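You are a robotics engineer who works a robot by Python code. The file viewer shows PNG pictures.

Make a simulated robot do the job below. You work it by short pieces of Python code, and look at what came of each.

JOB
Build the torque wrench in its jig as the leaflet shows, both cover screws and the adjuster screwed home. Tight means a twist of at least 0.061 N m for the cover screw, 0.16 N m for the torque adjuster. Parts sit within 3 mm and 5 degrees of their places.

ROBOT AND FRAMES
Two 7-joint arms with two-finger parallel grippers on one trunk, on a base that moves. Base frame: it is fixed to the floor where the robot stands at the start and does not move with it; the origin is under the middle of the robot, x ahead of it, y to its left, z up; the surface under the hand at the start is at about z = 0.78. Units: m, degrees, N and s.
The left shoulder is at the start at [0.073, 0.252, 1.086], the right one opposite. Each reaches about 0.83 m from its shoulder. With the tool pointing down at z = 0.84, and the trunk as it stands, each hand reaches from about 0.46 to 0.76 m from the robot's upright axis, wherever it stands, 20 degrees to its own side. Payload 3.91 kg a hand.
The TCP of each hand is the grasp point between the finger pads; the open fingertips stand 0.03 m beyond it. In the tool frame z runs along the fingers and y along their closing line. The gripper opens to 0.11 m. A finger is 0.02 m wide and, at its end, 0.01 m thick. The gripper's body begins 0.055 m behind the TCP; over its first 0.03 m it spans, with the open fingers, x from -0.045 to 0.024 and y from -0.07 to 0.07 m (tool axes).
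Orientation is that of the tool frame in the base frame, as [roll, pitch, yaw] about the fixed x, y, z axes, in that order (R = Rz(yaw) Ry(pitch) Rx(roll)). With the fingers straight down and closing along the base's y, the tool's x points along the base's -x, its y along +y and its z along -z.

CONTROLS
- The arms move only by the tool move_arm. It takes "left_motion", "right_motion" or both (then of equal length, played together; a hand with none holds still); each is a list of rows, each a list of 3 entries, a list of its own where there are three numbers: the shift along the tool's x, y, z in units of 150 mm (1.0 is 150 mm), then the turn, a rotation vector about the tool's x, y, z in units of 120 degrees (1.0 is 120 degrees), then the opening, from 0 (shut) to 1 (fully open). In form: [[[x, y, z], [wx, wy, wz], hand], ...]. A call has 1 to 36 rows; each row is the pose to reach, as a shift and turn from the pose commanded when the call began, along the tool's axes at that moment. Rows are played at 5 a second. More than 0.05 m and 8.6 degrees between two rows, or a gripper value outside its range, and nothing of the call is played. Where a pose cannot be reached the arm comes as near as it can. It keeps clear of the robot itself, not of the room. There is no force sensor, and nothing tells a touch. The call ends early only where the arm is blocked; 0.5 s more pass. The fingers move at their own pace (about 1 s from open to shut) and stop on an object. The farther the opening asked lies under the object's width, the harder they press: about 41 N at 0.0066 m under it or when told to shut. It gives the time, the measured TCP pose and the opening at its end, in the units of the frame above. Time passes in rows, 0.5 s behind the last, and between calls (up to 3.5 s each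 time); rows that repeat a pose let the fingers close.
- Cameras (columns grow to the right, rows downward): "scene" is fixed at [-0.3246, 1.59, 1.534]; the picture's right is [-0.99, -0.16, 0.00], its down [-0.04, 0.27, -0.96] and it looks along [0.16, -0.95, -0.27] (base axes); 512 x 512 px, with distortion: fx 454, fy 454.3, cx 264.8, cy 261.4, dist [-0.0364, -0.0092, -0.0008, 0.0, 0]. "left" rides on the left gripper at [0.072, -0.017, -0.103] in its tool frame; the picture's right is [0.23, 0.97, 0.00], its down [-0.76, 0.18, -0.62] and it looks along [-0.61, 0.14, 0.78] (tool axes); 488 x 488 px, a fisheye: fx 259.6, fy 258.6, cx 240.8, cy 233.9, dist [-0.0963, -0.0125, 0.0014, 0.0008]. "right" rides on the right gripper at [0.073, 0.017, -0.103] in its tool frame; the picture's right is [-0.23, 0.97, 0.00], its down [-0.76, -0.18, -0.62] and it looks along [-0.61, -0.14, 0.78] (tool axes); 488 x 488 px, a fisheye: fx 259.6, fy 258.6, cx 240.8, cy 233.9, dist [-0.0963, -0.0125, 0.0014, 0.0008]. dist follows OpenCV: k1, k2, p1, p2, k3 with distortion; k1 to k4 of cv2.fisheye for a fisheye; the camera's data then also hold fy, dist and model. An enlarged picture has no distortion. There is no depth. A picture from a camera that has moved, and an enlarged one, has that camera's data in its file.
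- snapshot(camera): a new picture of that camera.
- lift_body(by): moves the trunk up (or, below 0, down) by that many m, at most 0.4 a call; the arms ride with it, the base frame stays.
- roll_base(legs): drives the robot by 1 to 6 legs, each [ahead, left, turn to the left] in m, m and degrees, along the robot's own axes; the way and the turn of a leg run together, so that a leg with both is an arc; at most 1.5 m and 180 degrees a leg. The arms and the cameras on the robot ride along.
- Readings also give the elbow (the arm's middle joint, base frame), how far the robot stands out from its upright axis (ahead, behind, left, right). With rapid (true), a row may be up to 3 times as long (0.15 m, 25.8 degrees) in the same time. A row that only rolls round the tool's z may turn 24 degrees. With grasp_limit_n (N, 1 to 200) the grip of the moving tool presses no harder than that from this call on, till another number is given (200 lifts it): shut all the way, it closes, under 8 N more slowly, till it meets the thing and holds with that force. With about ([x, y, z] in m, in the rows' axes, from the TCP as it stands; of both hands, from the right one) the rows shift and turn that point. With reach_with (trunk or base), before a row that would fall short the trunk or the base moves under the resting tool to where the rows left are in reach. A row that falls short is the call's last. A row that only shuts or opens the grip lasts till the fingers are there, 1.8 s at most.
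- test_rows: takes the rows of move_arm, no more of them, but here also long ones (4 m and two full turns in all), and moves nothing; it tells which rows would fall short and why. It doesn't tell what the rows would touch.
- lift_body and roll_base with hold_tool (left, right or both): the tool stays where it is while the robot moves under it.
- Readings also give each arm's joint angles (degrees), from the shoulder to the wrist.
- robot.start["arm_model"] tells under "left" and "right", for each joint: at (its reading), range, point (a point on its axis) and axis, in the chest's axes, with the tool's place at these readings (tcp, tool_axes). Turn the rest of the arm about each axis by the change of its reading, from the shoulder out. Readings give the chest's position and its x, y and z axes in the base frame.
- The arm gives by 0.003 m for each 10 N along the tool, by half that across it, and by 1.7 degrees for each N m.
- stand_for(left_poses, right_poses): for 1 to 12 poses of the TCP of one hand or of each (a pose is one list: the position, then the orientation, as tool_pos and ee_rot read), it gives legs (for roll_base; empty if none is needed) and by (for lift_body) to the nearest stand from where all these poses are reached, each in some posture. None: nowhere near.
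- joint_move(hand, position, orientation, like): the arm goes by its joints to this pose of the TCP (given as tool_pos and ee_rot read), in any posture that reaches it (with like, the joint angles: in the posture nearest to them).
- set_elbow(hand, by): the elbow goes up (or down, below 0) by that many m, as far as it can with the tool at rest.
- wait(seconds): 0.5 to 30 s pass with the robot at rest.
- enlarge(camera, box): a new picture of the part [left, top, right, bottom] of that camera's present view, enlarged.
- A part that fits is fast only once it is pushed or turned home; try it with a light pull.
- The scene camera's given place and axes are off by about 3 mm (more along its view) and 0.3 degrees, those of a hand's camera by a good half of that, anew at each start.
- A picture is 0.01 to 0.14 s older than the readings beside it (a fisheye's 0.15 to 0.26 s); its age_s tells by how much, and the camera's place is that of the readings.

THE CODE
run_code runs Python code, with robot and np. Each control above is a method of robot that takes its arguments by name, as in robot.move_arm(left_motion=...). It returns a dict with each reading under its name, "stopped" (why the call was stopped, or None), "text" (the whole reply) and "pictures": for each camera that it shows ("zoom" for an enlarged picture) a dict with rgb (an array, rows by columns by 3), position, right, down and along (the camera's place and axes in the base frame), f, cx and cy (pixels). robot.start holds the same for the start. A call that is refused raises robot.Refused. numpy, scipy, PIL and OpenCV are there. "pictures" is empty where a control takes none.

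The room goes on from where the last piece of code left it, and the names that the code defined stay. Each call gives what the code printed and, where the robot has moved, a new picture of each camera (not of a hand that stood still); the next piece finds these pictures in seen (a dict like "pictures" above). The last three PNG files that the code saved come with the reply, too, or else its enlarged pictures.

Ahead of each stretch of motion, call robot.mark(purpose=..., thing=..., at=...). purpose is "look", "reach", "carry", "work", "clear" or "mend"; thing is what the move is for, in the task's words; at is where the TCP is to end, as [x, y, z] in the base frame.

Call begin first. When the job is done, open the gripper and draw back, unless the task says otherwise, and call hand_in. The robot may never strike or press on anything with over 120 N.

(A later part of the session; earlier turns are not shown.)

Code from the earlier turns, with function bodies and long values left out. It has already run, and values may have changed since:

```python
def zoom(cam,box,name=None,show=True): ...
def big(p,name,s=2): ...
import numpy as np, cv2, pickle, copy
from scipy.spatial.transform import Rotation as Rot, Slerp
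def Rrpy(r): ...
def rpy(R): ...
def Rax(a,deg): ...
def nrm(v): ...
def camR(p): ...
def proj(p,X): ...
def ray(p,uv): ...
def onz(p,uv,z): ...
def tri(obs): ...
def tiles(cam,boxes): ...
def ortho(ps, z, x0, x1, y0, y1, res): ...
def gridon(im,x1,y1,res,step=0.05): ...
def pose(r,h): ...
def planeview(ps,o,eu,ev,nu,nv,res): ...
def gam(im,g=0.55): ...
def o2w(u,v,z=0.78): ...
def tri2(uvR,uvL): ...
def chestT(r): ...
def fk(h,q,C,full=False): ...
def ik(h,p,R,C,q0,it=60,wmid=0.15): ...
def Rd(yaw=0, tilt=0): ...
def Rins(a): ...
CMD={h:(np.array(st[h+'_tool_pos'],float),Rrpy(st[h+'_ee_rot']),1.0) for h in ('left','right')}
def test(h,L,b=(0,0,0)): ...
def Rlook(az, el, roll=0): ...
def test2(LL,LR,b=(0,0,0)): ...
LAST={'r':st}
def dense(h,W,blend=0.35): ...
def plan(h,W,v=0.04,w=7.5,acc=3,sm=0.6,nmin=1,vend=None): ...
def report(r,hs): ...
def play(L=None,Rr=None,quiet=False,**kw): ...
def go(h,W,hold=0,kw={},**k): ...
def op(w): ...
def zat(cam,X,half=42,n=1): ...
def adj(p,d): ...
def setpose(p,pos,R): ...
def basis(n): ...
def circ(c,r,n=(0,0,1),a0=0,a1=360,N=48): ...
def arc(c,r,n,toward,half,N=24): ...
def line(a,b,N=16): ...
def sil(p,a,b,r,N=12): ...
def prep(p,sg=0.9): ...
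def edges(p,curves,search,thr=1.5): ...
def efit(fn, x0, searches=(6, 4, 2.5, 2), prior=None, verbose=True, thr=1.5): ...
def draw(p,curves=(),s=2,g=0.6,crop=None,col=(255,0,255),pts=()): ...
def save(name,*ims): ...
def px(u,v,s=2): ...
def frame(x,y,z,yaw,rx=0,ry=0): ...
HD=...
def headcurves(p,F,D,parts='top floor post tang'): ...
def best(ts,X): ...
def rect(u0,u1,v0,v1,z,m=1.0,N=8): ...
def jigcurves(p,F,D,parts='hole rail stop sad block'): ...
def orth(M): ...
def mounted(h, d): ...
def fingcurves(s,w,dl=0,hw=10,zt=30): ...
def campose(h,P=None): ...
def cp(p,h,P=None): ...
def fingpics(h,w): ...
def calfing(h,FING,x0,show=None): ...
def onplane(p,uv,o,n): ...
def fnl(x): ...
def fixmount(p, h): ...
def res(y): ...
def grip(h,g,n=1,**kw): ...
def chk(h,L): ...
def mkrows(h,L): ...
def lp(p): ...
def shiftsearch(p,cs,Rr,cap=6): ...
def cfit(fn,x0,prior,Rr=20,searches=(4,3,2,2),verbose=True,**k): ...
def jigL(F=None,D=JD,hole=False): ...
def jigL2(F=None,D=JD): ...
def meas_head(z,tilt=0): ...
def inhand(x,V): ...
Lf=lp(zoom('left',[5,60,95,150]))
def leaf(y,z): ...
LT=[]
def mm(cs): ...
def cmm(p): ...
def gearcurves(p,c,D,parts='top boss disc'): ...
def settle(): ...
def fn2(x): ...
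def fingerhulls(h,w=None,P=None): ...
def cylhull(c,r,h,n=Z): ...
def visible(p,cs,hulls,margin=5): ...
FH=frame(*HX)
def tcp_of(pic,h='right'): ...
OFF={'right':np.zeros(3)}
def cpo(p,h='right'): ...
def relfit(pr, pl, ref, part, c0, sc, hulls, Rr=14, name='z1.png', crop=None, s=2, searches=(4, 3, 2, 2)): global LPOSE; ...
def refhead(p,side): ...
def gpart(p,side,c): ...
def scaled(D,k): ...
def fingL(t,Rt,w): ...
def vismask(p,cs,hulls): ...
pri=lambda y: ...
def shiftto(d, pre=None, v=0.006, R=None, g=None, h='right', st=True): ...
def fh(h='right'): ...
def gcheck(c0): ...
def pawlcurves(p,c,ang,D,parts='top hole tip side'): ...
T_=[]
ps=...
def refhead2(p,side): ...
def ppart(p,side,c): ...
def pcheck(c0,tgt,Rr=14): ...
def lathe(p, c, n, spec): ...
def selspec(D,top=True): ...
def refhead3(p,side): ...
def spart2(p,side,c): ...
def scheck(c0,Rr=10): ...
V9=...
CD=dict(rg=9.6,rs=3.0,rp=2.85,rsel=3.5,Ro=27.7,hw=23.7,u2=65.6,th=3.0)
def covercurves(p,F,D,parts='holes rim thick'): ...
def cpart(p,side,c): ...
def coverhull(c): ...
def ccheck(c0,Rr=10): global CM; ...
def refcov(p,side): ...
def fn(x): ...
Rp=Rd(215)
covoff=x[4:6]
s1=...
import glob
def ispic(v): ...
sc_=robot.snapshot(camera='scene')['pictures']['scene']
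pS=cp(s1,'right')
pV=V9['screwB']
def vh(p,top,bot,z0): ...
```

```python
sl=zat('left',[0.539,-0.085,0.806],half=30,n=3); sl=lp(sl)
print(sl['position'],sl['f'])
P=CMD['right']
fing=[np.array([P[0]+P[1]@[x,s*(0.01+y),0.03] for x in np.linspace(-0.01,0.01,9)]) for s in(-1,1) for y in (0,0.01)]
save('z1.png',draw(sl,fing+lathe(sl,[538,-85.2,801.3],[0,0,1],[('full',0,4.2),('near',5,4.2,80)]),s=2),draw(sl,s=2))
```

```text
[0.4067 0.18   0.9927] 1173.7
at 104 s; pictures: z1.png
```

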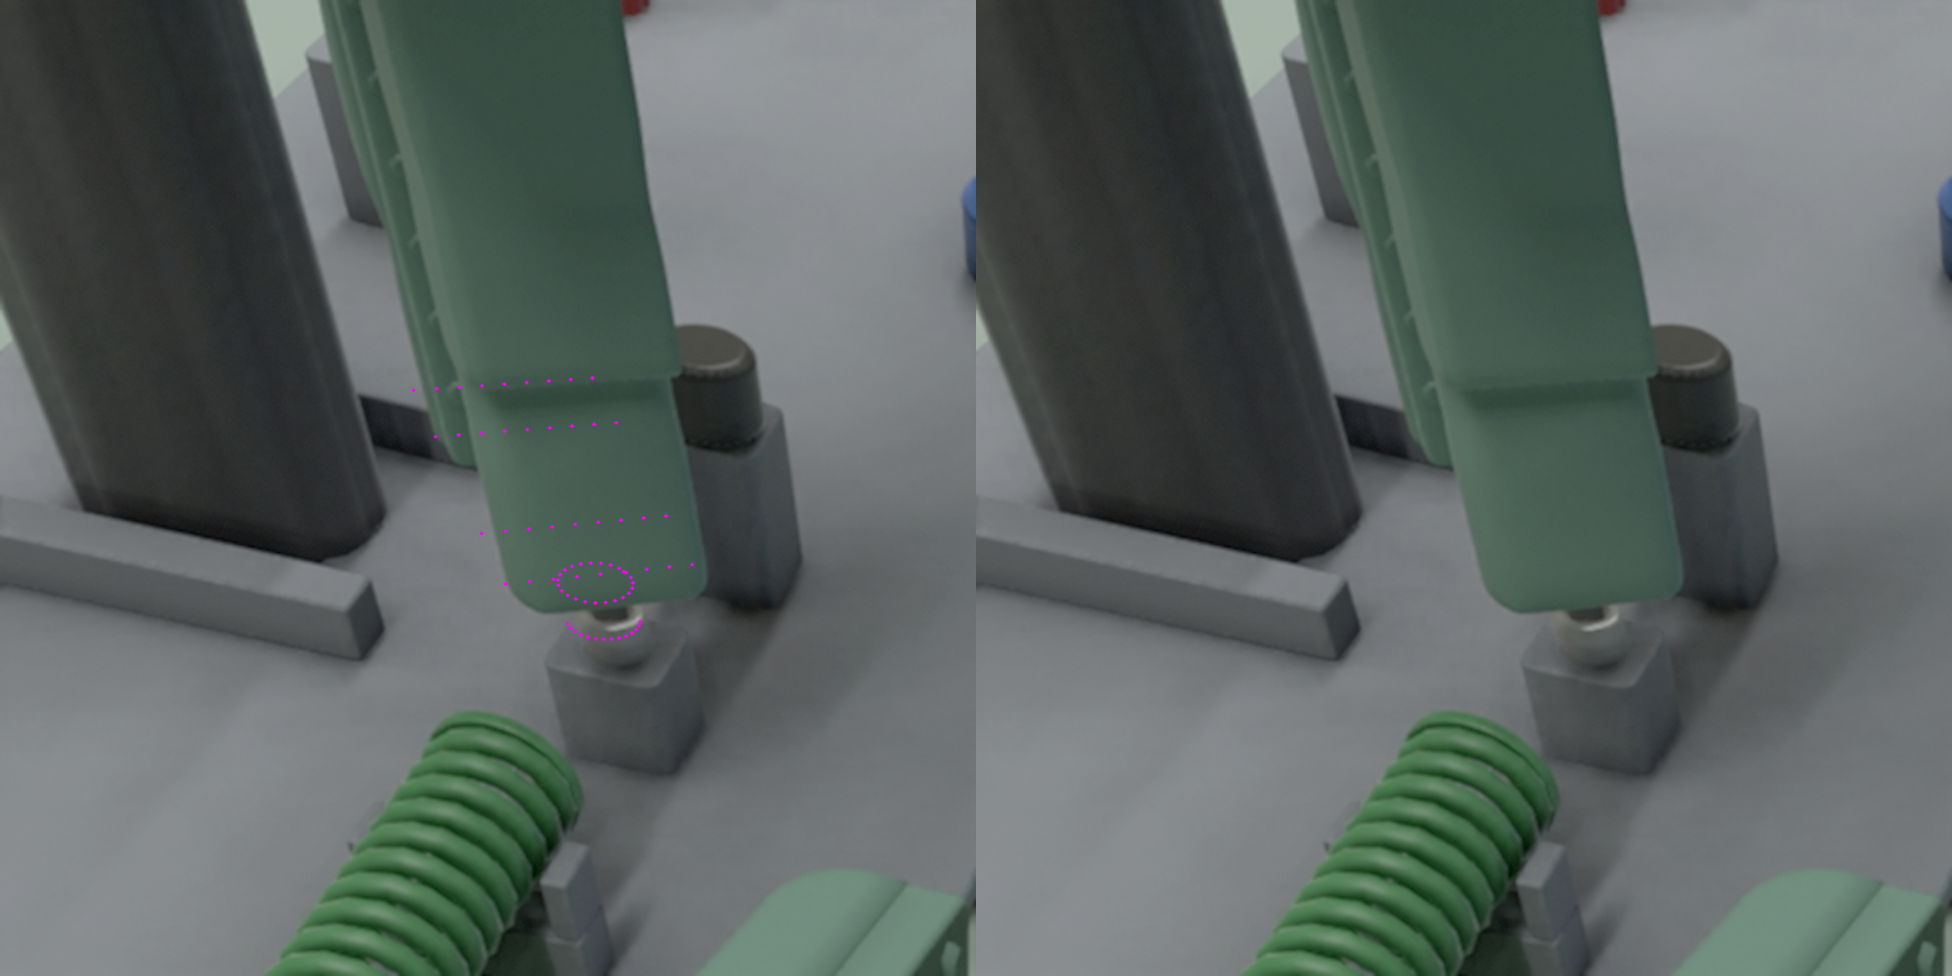

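```python
tgt=np.array([0.53805,-0.0852,0.8277])
robot.mark(purpose='reach',thing='cover screw',at=list(tgt))
go('right',[(np.r_[tgt[:2],0.838],Rp,op(0.017),0.012),(tgt,Rp,op(0.016),0.008)],sm=0.3); settle()
s2=cp(zat('right',[0.538,-0.0852,0.8],half=24,n=3),'right'); sl2=lp(zat('left',[0.539,-0.085,0.803],half=30,n=3))
scr=lambda p,c,r=4.2,h=5: lathe(p,c,[0,0,1],[('far',0.3,r,100),('near',h-0.3,r,70)])
save('z1.png',draw(s2,scr(s2,[538.05,-85.2,801.3]),s=2),draw(sl2,s=2))
```

```text
right t=105.0 [ 0.5393 -0.0845  0.8272] [-180.0, 0.0, 35.1] err mm [ 1.2  0.7 -0.5] deg [0.  0.  0.1] w 0.0162 q [ 112   23  -89   89   82  -87 -149]
at 106 s; pictures: scene, right, z1.png
```

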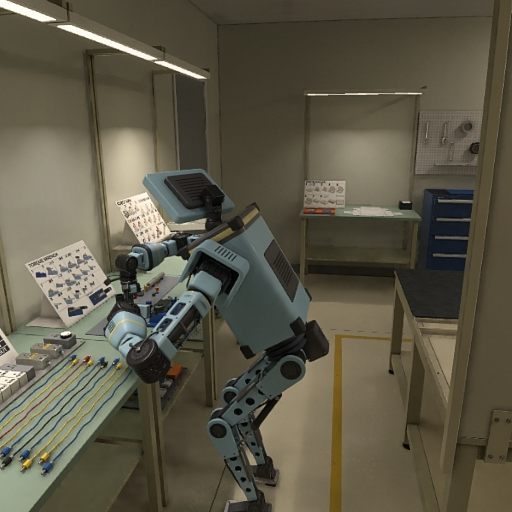

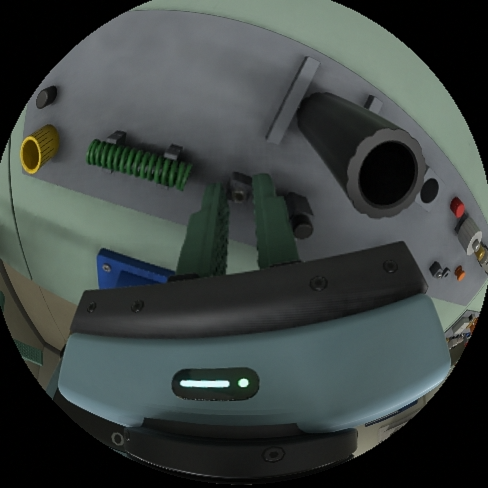

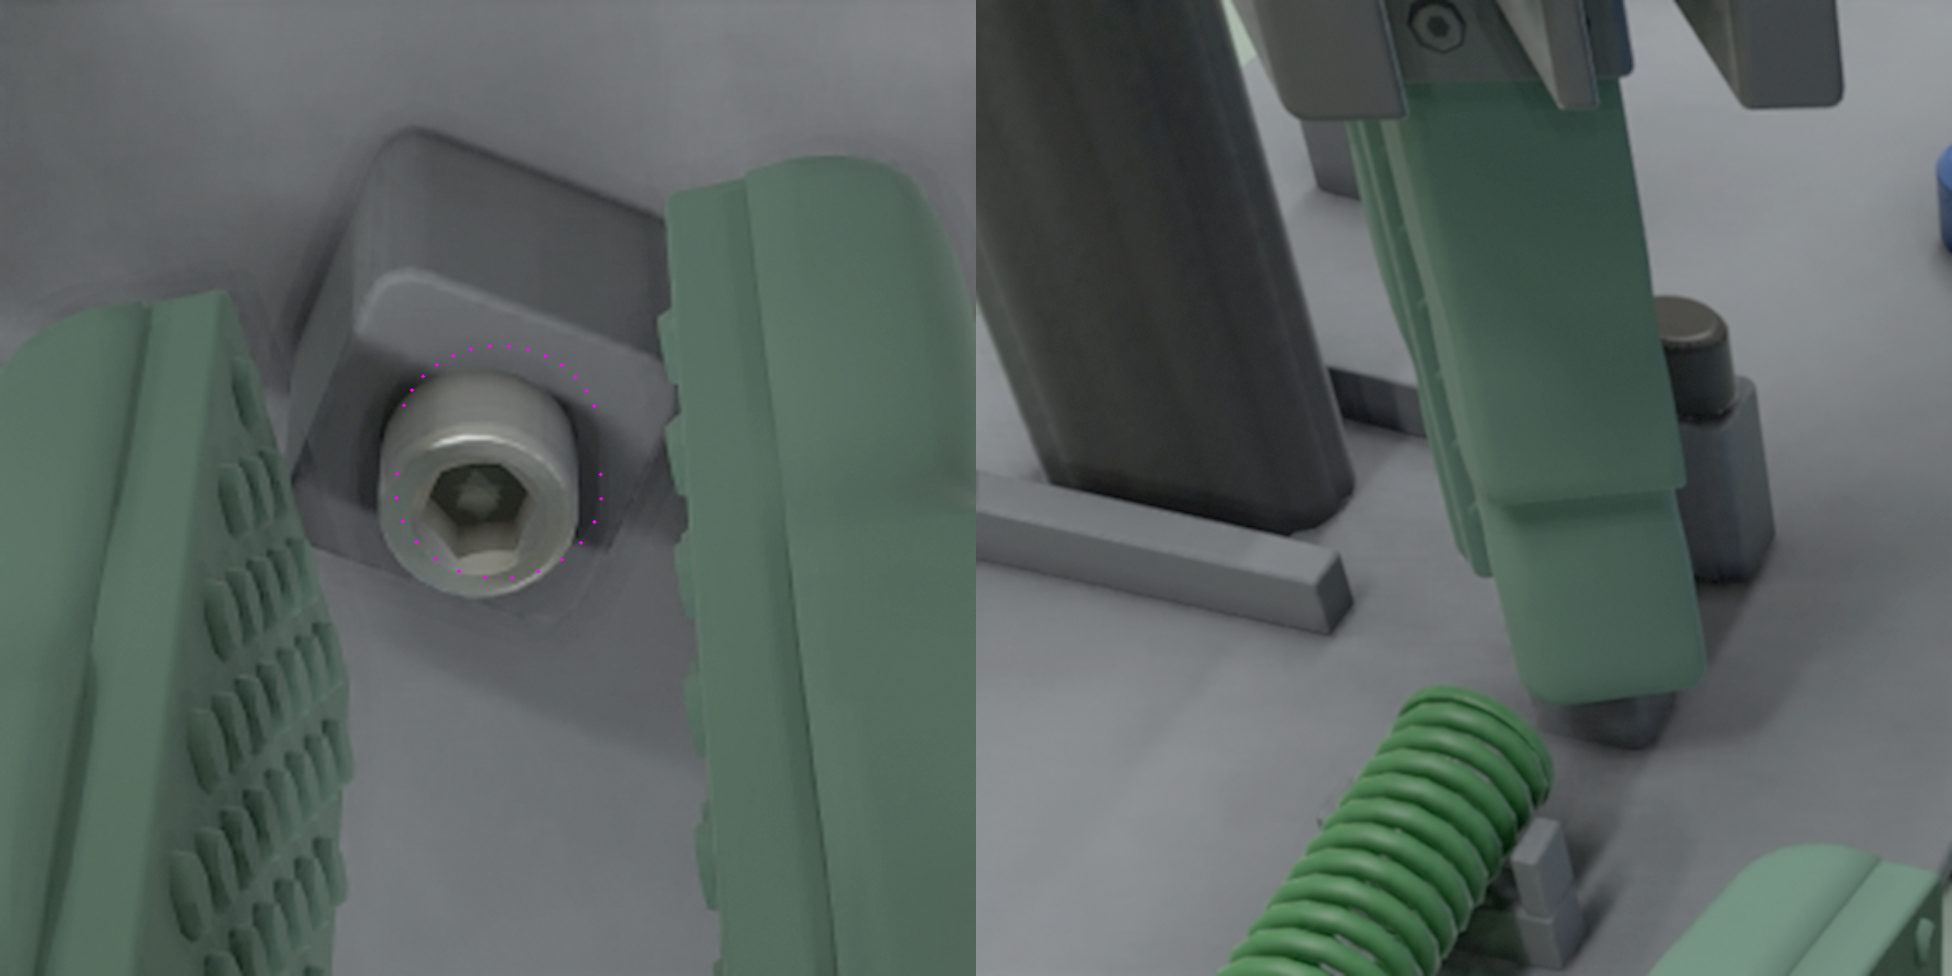

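```python
def scrc(p,c,r,h): return lathe(p,c,[0,0,1],[('far',0.4,r,100),('near',h-0.3,r,70)])
res={}
for nm,p,uv in (('s1',pS,px(488,578)),('s2',s2,px(477,513))):
    c0=onz(p,uv,0.8013)*1000
    x=efit(lambda x:[(p,scrc(p,[x[0],x[1],801.3],x[2],x[3]))],[c0[0],c0[1],4.1,5],searches=(4,3,2,2)); res[nm]=x
save('z1.png',*[draw(p,scrc(p,[x[0],x[1],801.3],x[2],x[3]),s=2) for p,x in ((pS,res['s1']),(s2,res['s2']))])
x=res['s2']; print('in tool',Rp.T@(np.r_[x[:2],801.3]-CMD['right'][0]*1000))
```

```text
fit [538.11 -85.17   4.09   5.24] 
 sd [0.08 0.05 0.06 0.32] medres 0.15
fit [536.79 -84.78   4.13   4.51] 
 sd [0.07 0.05 0.05 0.28] medres 0.23
in tool [-0.7905 -1.0626 26.4   ]
at 106 s; pictures: z1.png
```

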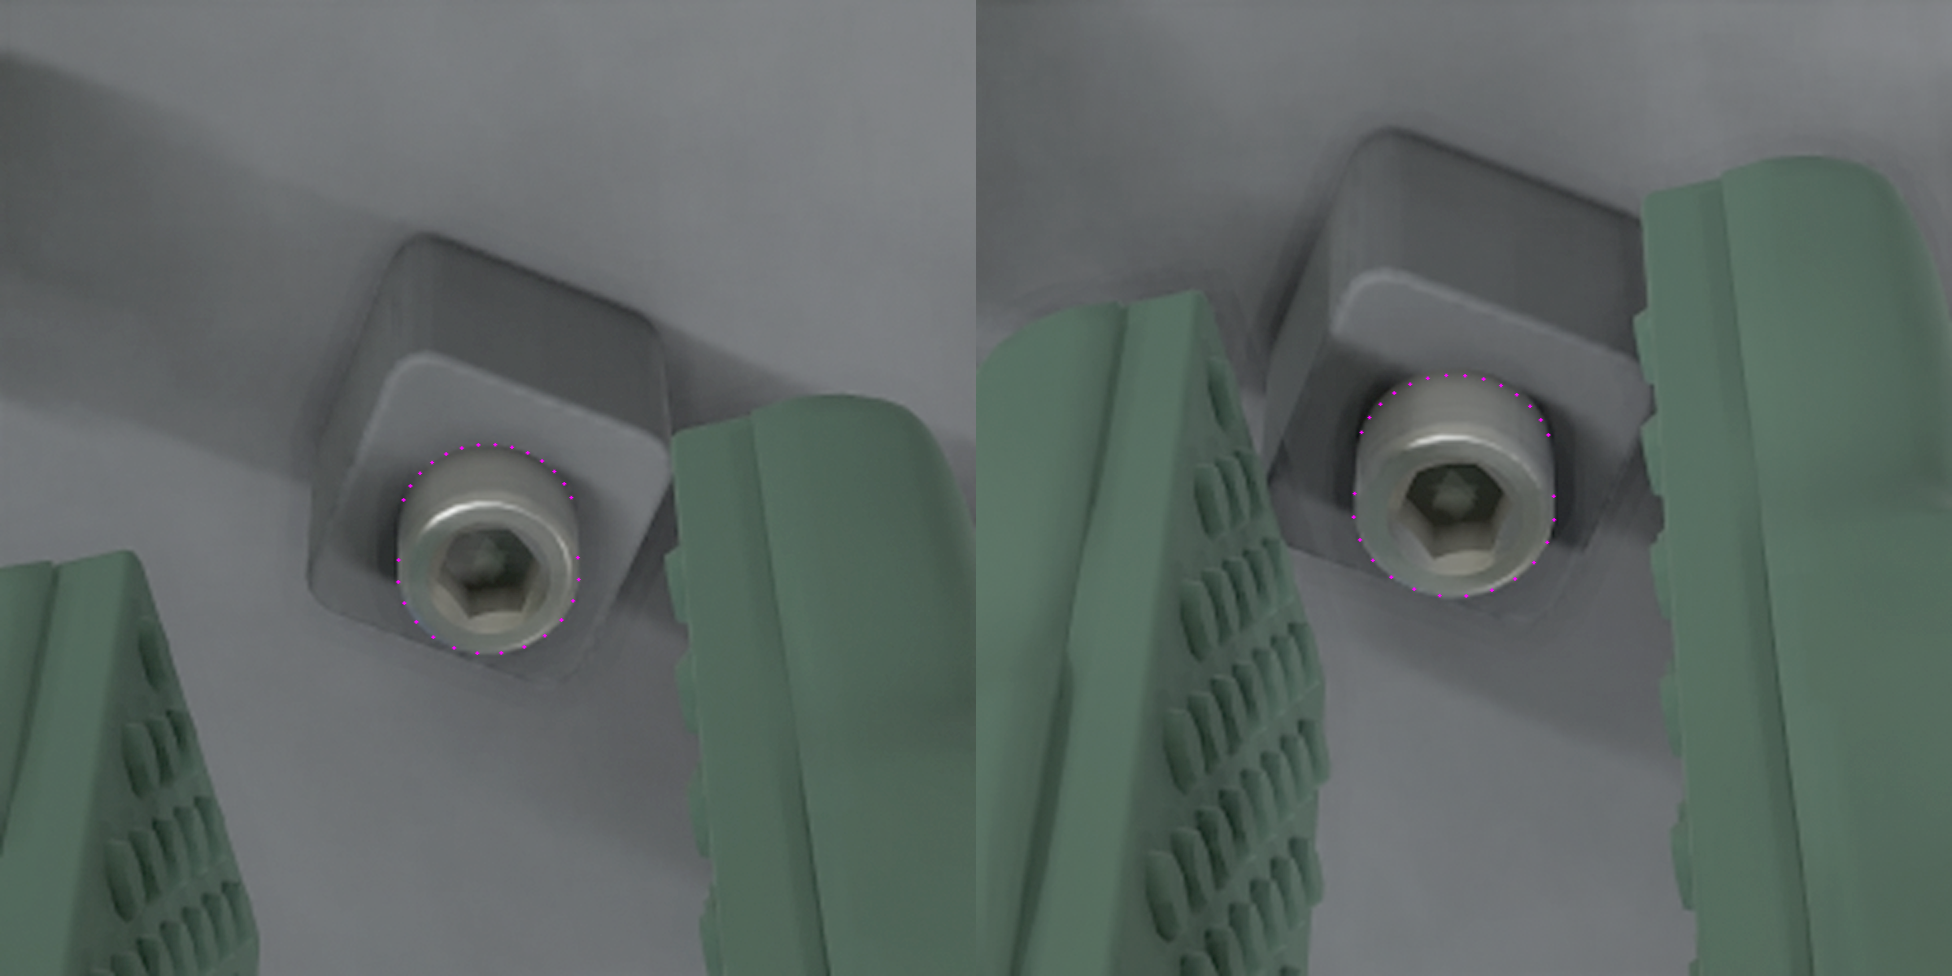

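```python
shiftto([-1.4,0.45,0.0],v=0.004,g=op(0.013),st=False)
grip('right',0,grasp_limit_n=30); settle()
s3=cp(zat('right',CMD['right'][0]+[0,0,-0.027],half=24,n=3),'right'); sl3=lp(zat('left',[0.539,-0.085,0.803],half=30,n=3))
c0=CMD['right'][0]*1000+[0,0,-26.4]
save('z1.png',draw(s3,scrc(s3,c0,4.1,4.9),s=2),draw(sl3,s=2))
```

```text
right t=106.3 [ 0.5368 -0.0855  0.827 ] [-180.0, -0.1, 35.1] err mm [ 0.1 -0.8 -0.7] deg [ 0.06 -0.08  0.1 ] w 0.0125 q [ 112   23  -89   89   82  -87 -148]
right t=107.1 [ 0.5368 -0.0855  0.827 ] [-180.0, -0.1, 35.1] err mm [ 0.1 -0.8 -0.7] deg [ 0.06 -0.08  0.1 ] w 0.0072 q [ 112   23  -89   89   82  -87 -148]
at 108 s; pictures: scene, right, z1.png
```

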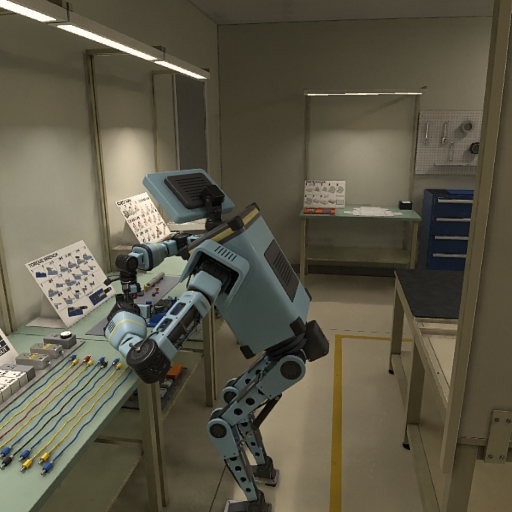

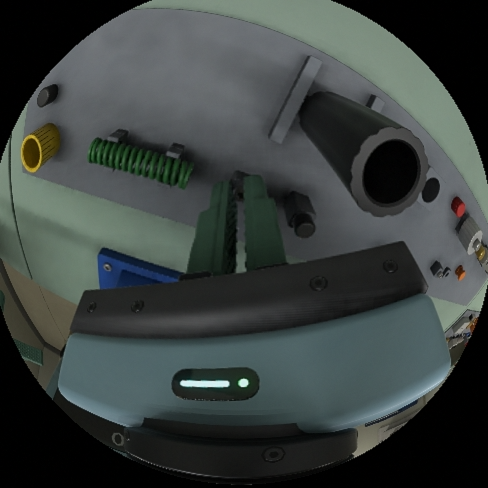

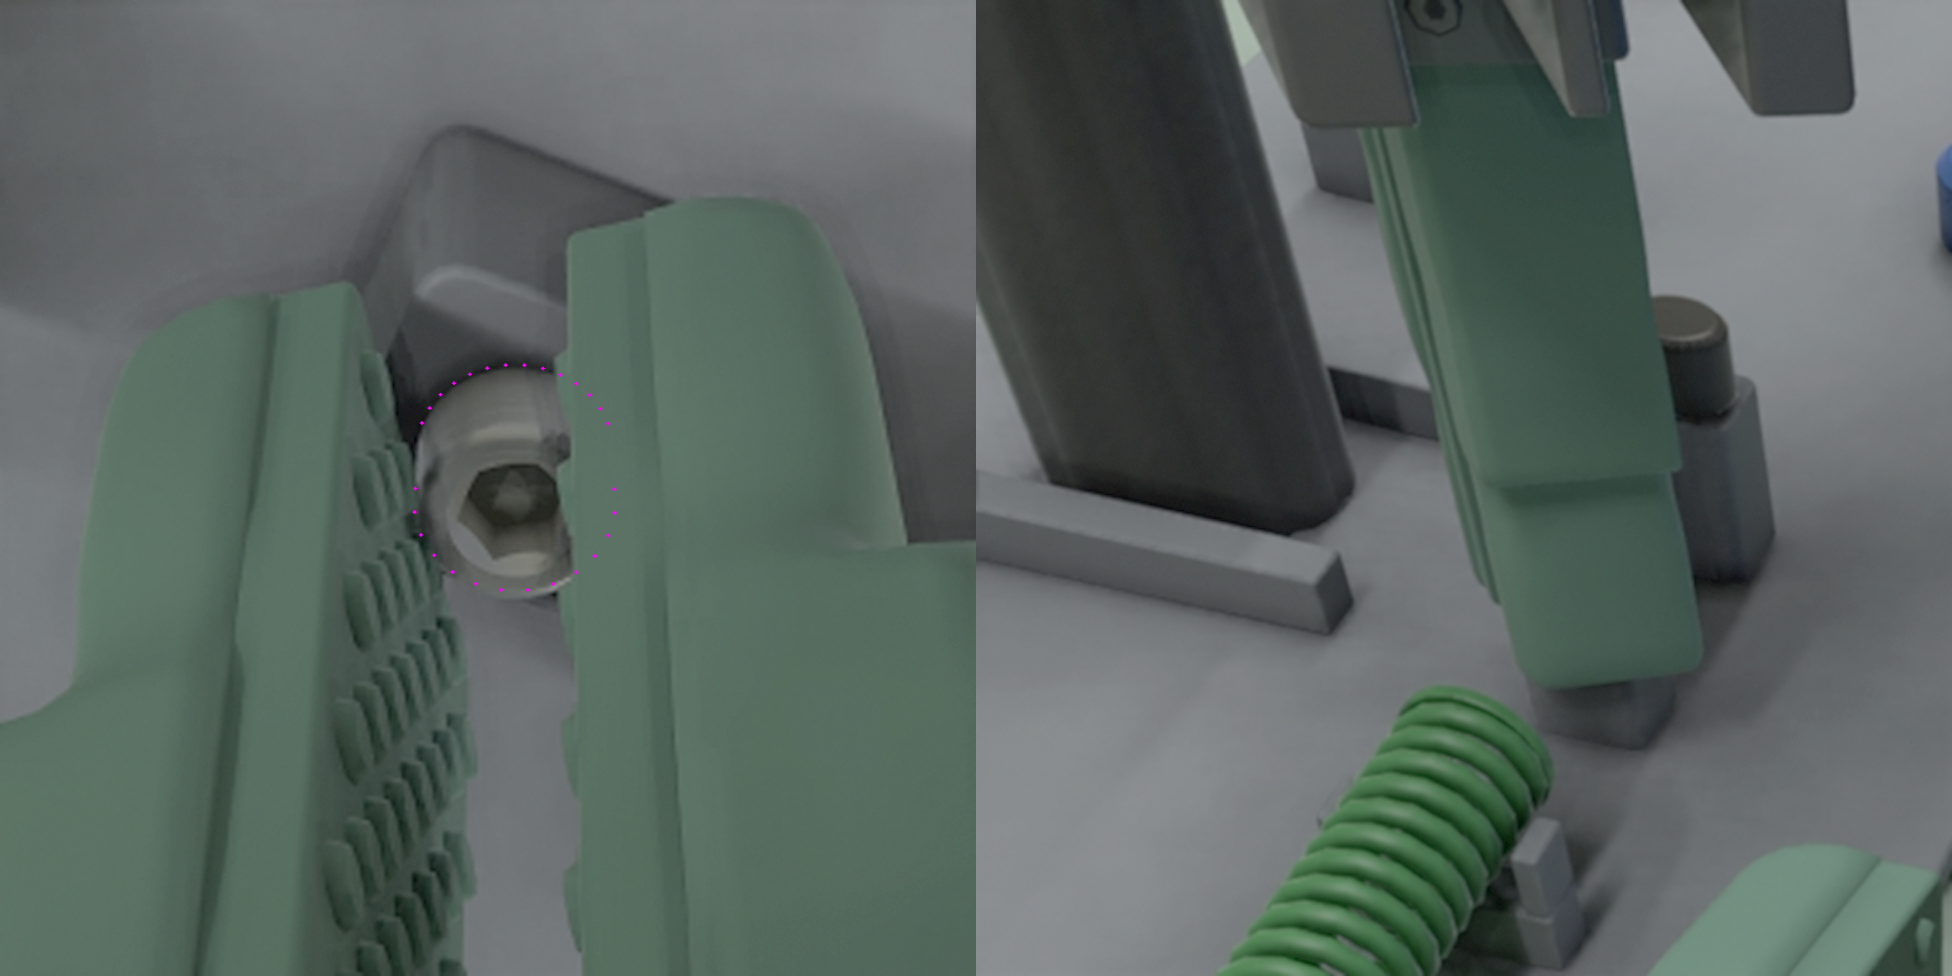

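```python
hB=FH([HD['us'],HD['vs'],4]); hA=FH([HD['us'],-HD['vs'],4]); print(hB,hA)
p0=CMD['right'][0]; Rs=Rd(175); tgt=np.r_[hB[:2]-OFF['right'][:2],0.903]
robot.mark(purpose='carry',thing='cover screw',at=list(tgt))
W=[(p0+[0,0,0.018],Rp,0,0.012),(p0+[-0.002,0,0.045],Rp,0,0.03),(np.r_[0.48,-0.098,0.915],Rd(195),0,0.04),(tgt+[0.004,0,0.014],Rs,0,0.04),(tgt,Rs,0,0.012)]
L=plan('right',W,sm=0.4); chk('right',L)
play(None,L); settle()
pr=zat('right',hB+[0,0.008,0.004],half=55,n=3); pl=zat('left',hB+[-0.008,0,0.005],half=32,n=3)
save('z1.png',draw(pr,s=2),draw(pl,s=2))
```

```text
[ 0.4033 -0.1072  0.8505] [ 0.3775 -0.1074  0.8505]
right t=110.5 [ 0.4025 -0.1074  0.9026] [-180.0, 0.0, -5.0] err mm [-1.   1.  -0.4] deg [ 0. -0.  0.] w 0.0072 q [117  34 -85 123  89 -94 -86]
at 111 s; pictures: scene, right, z1.png
```

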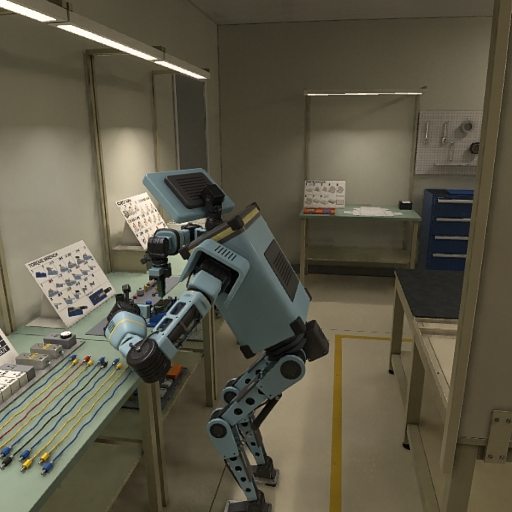

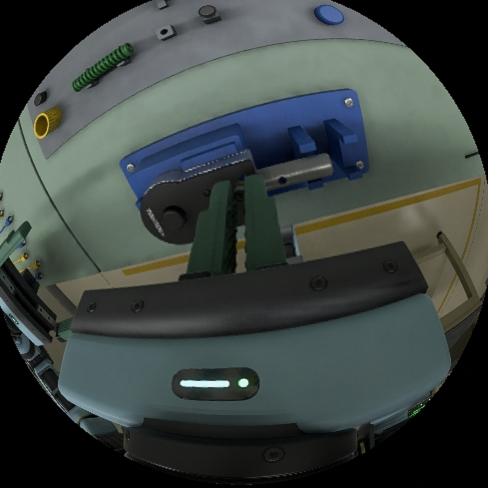

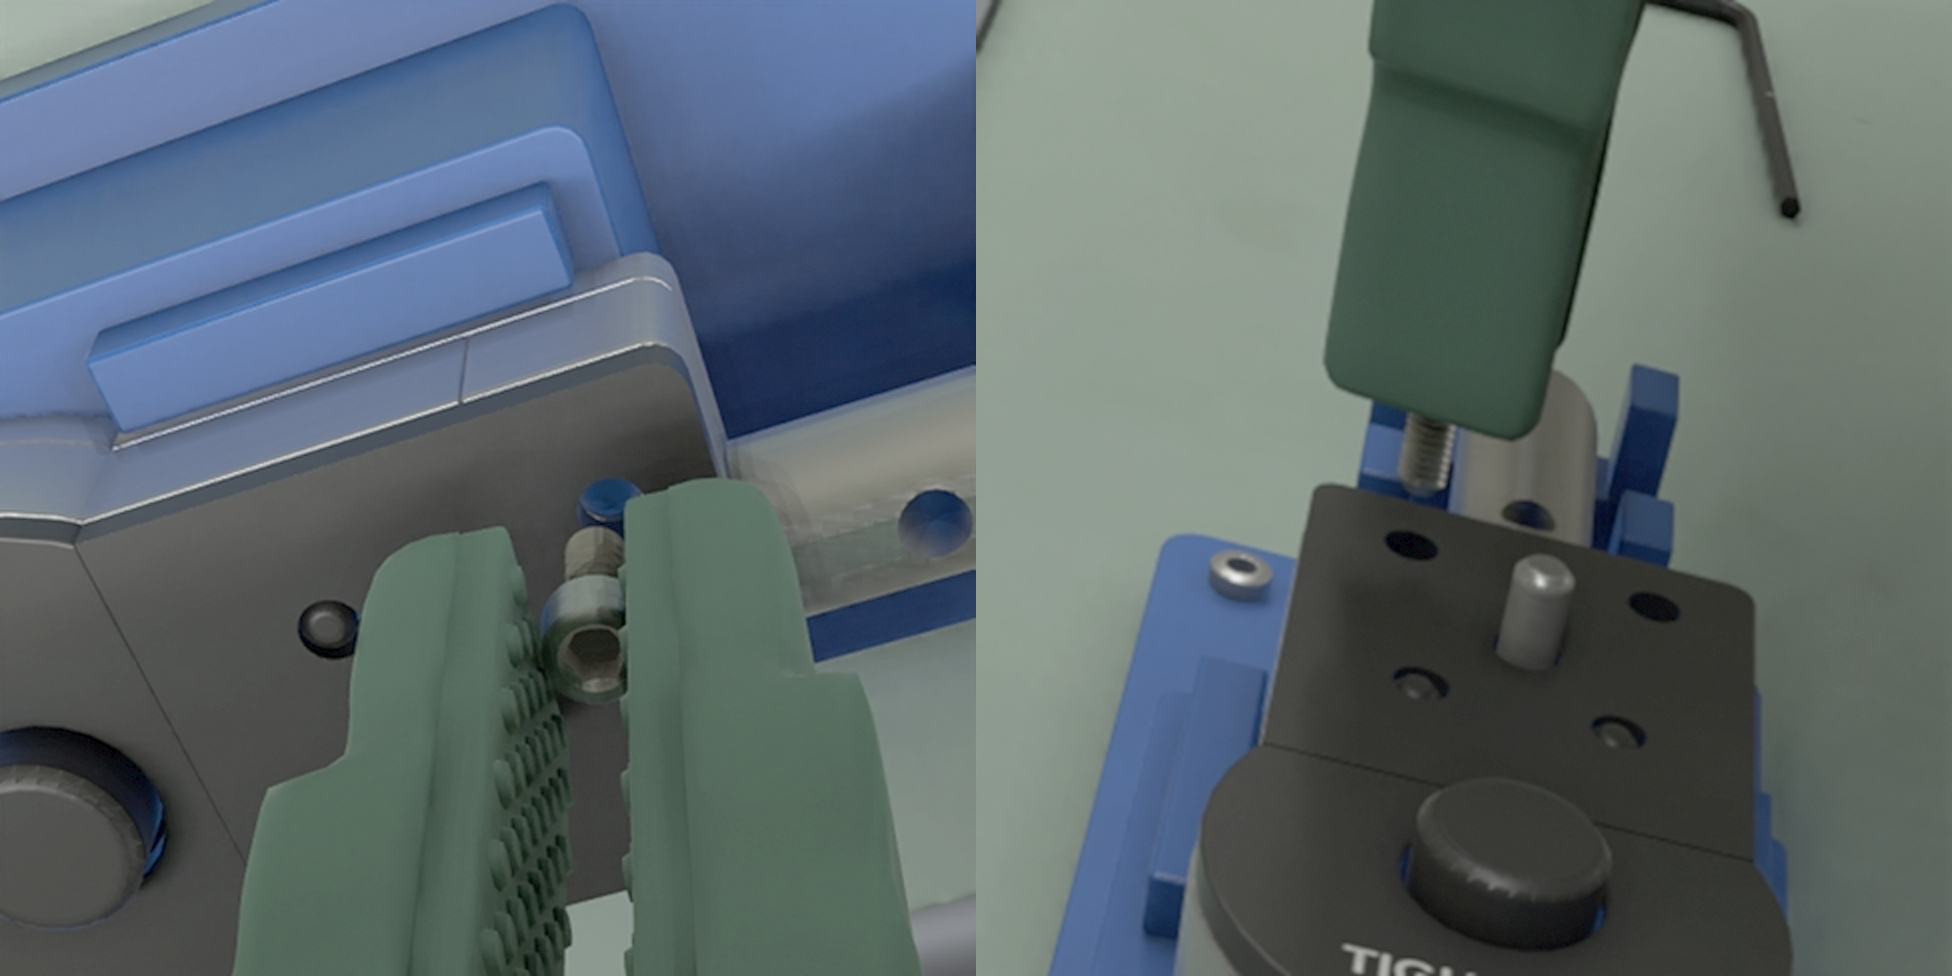

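```python
FC=lambda X: FH(np.asarray(X,float)+[-covoff[0],-covoff[1],4.0])
def refC(p,side):
    cs=covercurves(p,FC,CD,'holes rim')
    if side=='right': cs=cs+headcurves(p,FH,HD,'tang')
    return cs
SS=dict(r=4.1,h=4.9,rs=2.4,L=10.0)
def stemh(): return [cylhull(FH([HD['usel'],0,13]),0.0031,0.009),cylhull(FH([0,0,9.5]),0.0095,0.006)]
def partS(p,side,c):
    # c: head top centre, length, tilt x, tilt y
    n=nrm([np.radians(c[4]),np.radians(c[5]),1]); d=SS['h']+c[3]
    if side=='right': cs=lathe(p,c[:3],n,[('far',0.4,SS['r'],80),('near',SS['h']-0.3,SS['r'],70),('near',d-0.7,SS['rs'],70),('sil',SS['h']+5.5,SS['rs'],d-1)])
    else: cs=lathe(p,c[:3],n,[('sil',SS['h']+4,SS['rs'],d-1),('near',d,SS['rs']-0.6,60)])
    return cs
c0=np.r_[(CMD['right'][0]+OFF['right'])*1000+[0,0,-26.4],10,0,0]
a=cpo(pr); l=lp(pl)
save('z1.png',draw(a,visible(a,refC(a,'right'),fh()+stemh())+partS(a,'right',c0)),draw(l,visible(l,refC(l,'left'),fh()+stemh())+partS(l,'left',c0)))
```

```text
at 111 s; pictures: z1.png
```

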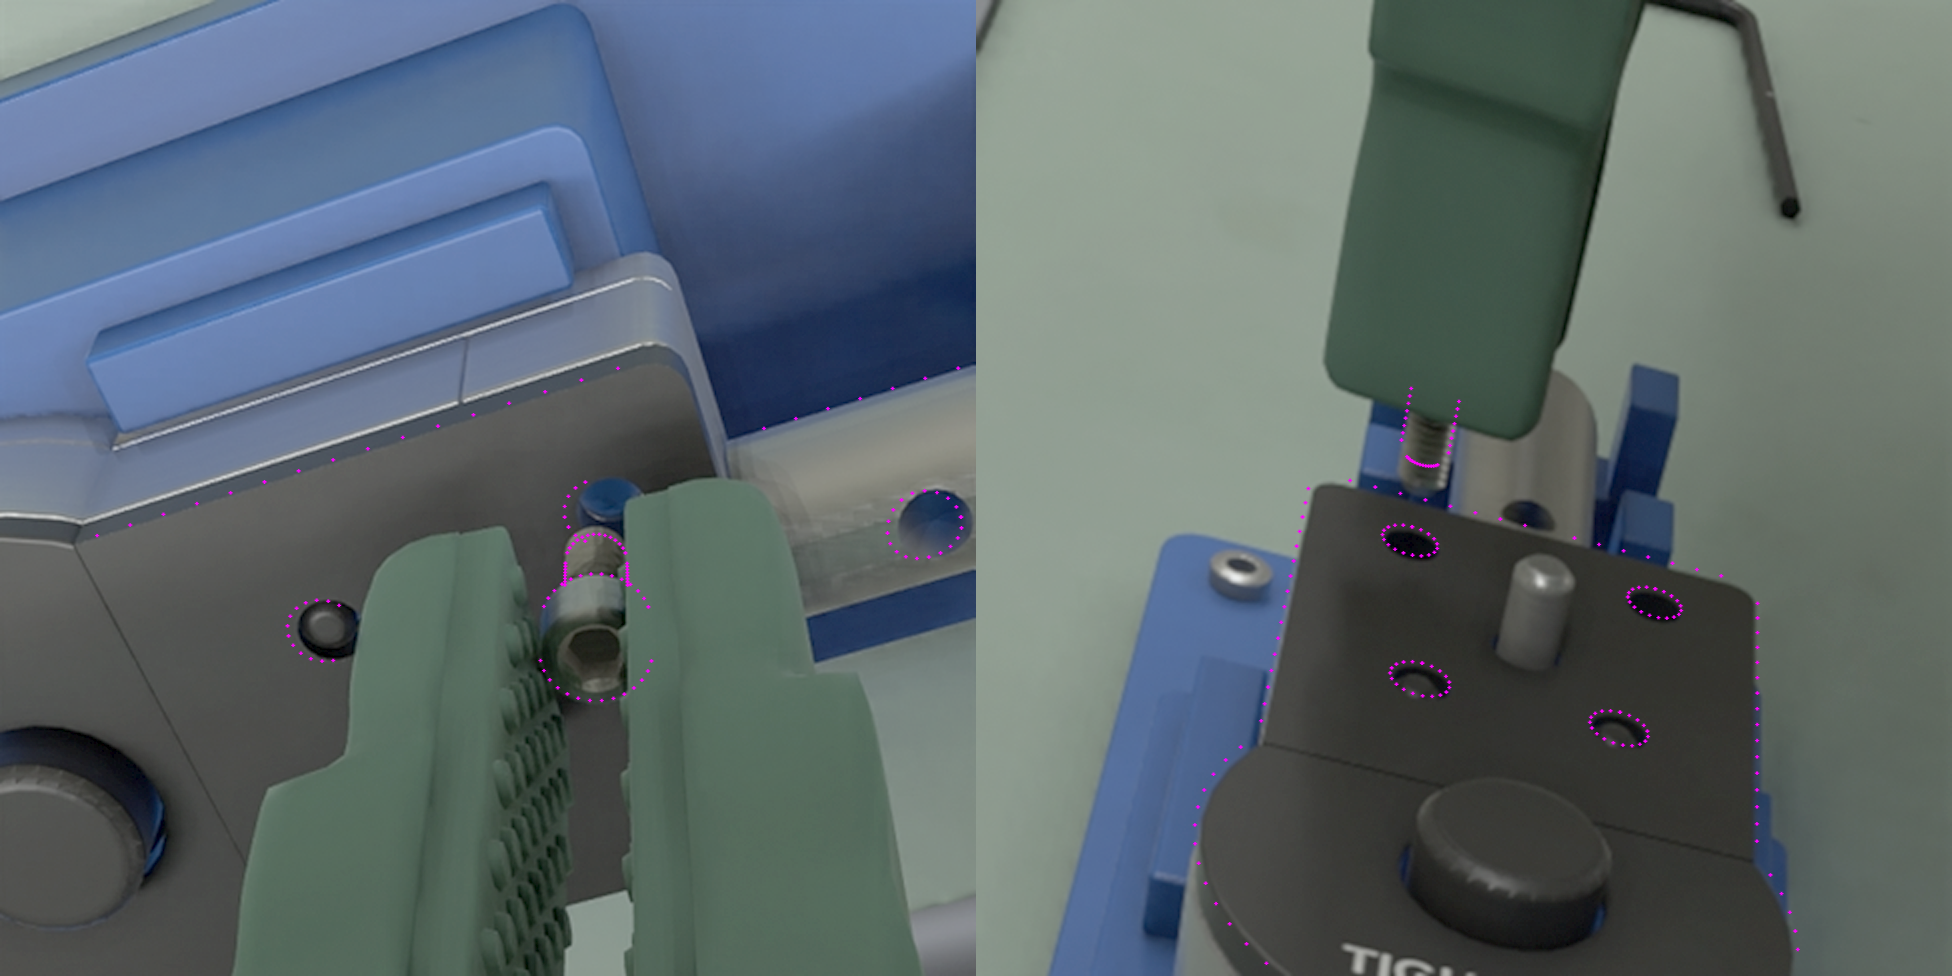

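```python
def vmask(p,cs,hulls,margin=4):
    H,W=p['rgb'].shape[:2]; M=np.zeros((H,W),np.uint8)
    for X in hulls:
        X=X[((X-p['position'])@p['along'])>0.005]
        if len(X)>2: cv2.fillConvexPoly(M,cv2.convexHull(np.clip(proj(p,X),-2e4,2e4).astype(np.int32)),1)
    if margin>0: M=cv2.dilate(M,np.ones((2*margin+1,)*2,np.uint8))
    out=[]
    for i,cv in enumerate(cs):
        uv=proj(p,cv).round().astype(int); ok=(uv>4).all(1)&(uv[:,0]<W-5)&(uv[:,1]<H-5); ok[ok]=M[uv[ok,1],uv[ok,0]]==0
        d=np.diff(np.r_[0,ok.astype(int),0])
        out+=[(i,a,b) for a,b in zip(np.where(d==1)[0],np.where(d==-1)[0]) if b-a>=3]
    return out
def sel_(cs,m): return [cs[i][a:b] for i,a,b in m]
def rel2(pr,pl,ref,part,c0,sc,href,hpart,Rr=10,searches=(5,3,2,2),name='z1.png',crop=None,s=2,mg=(5,1),sg2=None,upd=True):
    a0=cpo(pr); l0=lp(pl) if pl is not None else None
    prep(pr); a0['_g']=pr['_g']
    if pl is not None: prep(pl); l0['_g']=pl['_g']
    n=len(c0); c0=np.array(c0,float)
    rR=sel_(ref(a0,'right'),vmask(a0,ref(a0,'right'),href,mg[0])); mR=vmask(a0,part(a0,'right',c0),hpart,mg[1])
    if l0: rL=sel_(ref(l0,'left'),vmask(l0,ref(l0,'left'),href,mg[0])); mL=vmask(l0,part(l0,'left',c0),hpart,mg[1])
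    def fn(x):
        a=adj(a0,x[n:n+6]); o=[]
        if rR: o.append((a,rR))
        if mR: o.append((a,sel_(part(a,'right',x[:n]),mR)))
        if l0:
            l=adj(l0,x[n+6:]); o.append((l,rL))
            if mL: o.append((l,sel_(part(l,'left',x[:n]),mL)))
        return o
    x0=np.r_[c0,np.zeros(12)]; sg=np.r_[sc,[1.5,1.5,1.5,.15,.15,.15,.7,.7,.7,.07,.07,.07] if sg2 is None else sg2]
    x=cfit(fn,x0,lambda y:(y-x0)/sg,Rr=Rr,searches=searches,verbose=False) if Rr else efit(fn,x0,searches=searches,prior=lambda y:(y-x0)/sg,verbose=False)
    a=adj(a0,x[n:n+6]); t,Rt=tcp_of(a)
    if upd: OFF['right']=t-CMD['right'][0]
    print('part',x[:n].round(2),'adjL',x[n+6:].round(2)); print('tcp-cmd',((t-CMD['right'][0])*1000).round(2),'rot',np.degrees(Rot.from_matrix(Rt@CMD['right'][1].T).as_rotvec()).round(2),'part in tool',(Rt.T@(x[:3]*1e-3-t)*1000).round(2))
    ims=[draw(a,rR+sel_(part(a,'right',x[:n]),mR),s=s,crop=crop)]
    if l0:
        l=adj(l0,x[n+6:]); ims.append(draw(l,rL+sel_(part(l,'left',x[:n]),mL),s=s,crop=crop))
    save(name,*ims); return x[:n]
def fh2(w=None,h='right'):
    p,R=CMD[h][0]+OFF[h],CMD[h][1]; w=LAST['r'][h+'_gripper_width'] if w is None else w
    return [np.array([p+R@[x,s*(w/2+y),z] for x in (-0.01,0.01) for y in (0.0005,t) for z in (z0,z1)]) for s in (-1,1) for z0,z1,t in ((0.008,0.030,0.010),(-0.056,0.008,0.017))]+fh(h)[-1:]
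c0=np.r_[(CMD['right'][0]+OFF['right'])*1000+[0,0,-26.4],12,0,0]
sh=[cylhull(c0[:3]*1e-3,0.0043,0.017)]
x=rel2(pr,pl,refC,partS,c0,[2,2,1.0,1,1.5,1.5],fh()+stemh()+sh,fh2(),crop=(hB+[0,0.005,0.005],160),s=3)
n=nrm([np.radians(x[4]),np.radians(x[5]),1]); tip=x[:3]-n*(SS['h']+x[3]); print('tip',tip,'hole',FC([HD['us'],HD['vs'],0])*1000,hB*1000)
```

```text
part [ 403.59 -106.23  874.06   12.04    0.92   -0.11] adjL [-0.12  0.97 -3.95 -0.07 -0.    0.02]
tcp-cmd [ 0.07  2.09 -2.76] rot [ 0.01  0.09 -0.01] part in tool [ 0.02 -0.06 26.18]
tip [ 403.3181 -106.1991  857.1294] hole [ 402.9983 -107.3231  850.5   ] [ 403.3285 -107.1835  850.5   ]
at 111 s; pictures: z1.png
```

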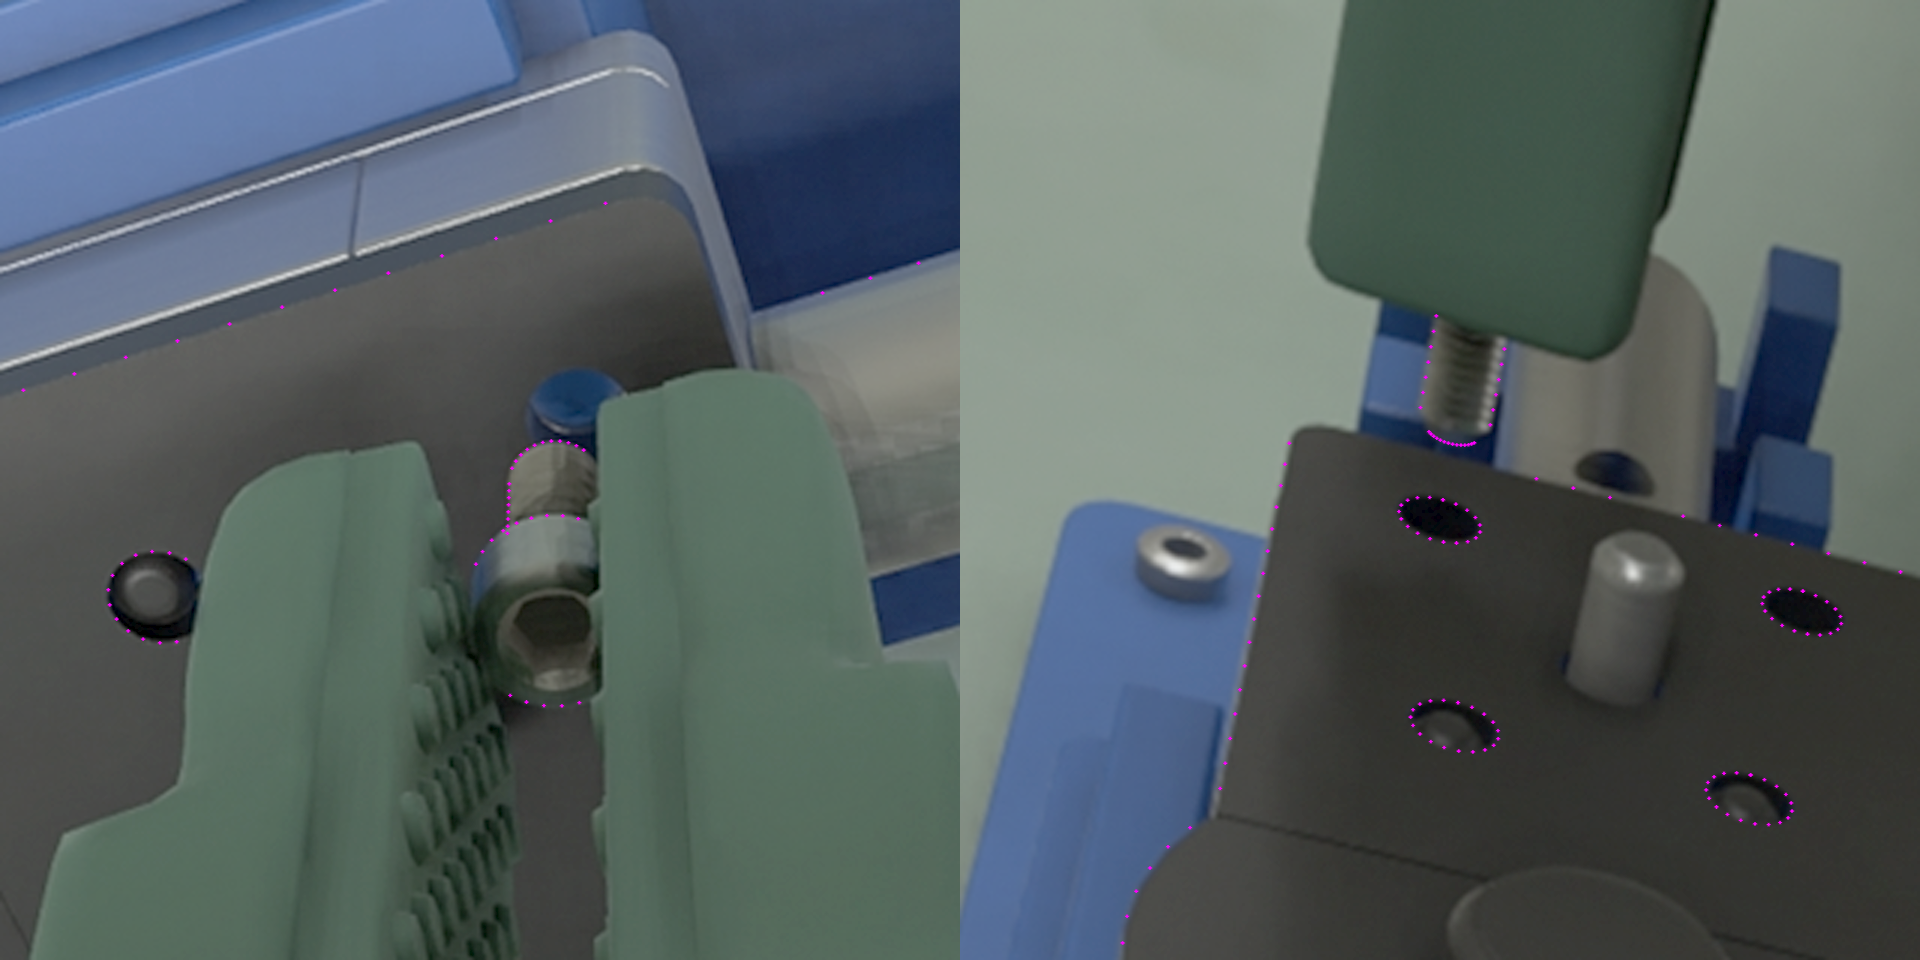

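```python
TB=(FC([HD['us'],HD['vs'],0])+hB)/2*1000
def lookS(hc,c0=None,L=12.0,Rr=8):
    global pr,pl
    pr=zat('right',hc*1e-3+[0,0.008,0.004],half=55,n=3); pl=zat('left',hc*1e-3+[-0.008*np.sign(hc[0]-390),0,0.005],half=32,n=3)
    if c0 is None: c0=np.r_[(CMD['right'][0]+OFF['right'])*1000+[0,0,-26.2],L,0,0]
    sh=[cylhull(c0[:3]*1e-3,0.0040,0.005),cylhull(c0[:3]*1e-3,0.0022,0.016)]
    x=rel2(pr,pl,refC,partS,c0,[2,2,1.0,0.1,1.5,1.5],fh()+stemh()+sh,fh2(),Rr=Rr,crop=(hc*1e-3+[0,0.003,0.005],160),s=3)
    n=nrm([np.radians(x[4]),np.radians(x[5]),1]); tip=x[:3]-n*(SS['h']+x[3]); print('tip-hole',(tip-hc).round(2)); return x,tip
shiftto([-0.15,-1.15,-5.4],pre=3,v=0.005)
x,tip=lookS(TB)
```

```text
right t=111.8 [ 0.4034 -0.1079  0.8977] [-180.0, 0.0, -4.9] err mm [0.  1.6 0.1] deg [ 0.  -0.   0.1] w 0.0072 q [117  34 -85 123  88 -94 -87]
part [ 403.31 -107.7   868.86   11.99    0.9    -0.38] adjL [-0.11  1.01 -3.91 -0.06  0.    0.01]
tcp-cmd [-0.06  1.82 -2.58] rot [-0.02  0.05  0.01] part in tool [ 0.01 -0.03 26.17]
tip-hole [-0.12 -0.33  1.47]
at 112 s; pictures: scene, right, z1.png
```

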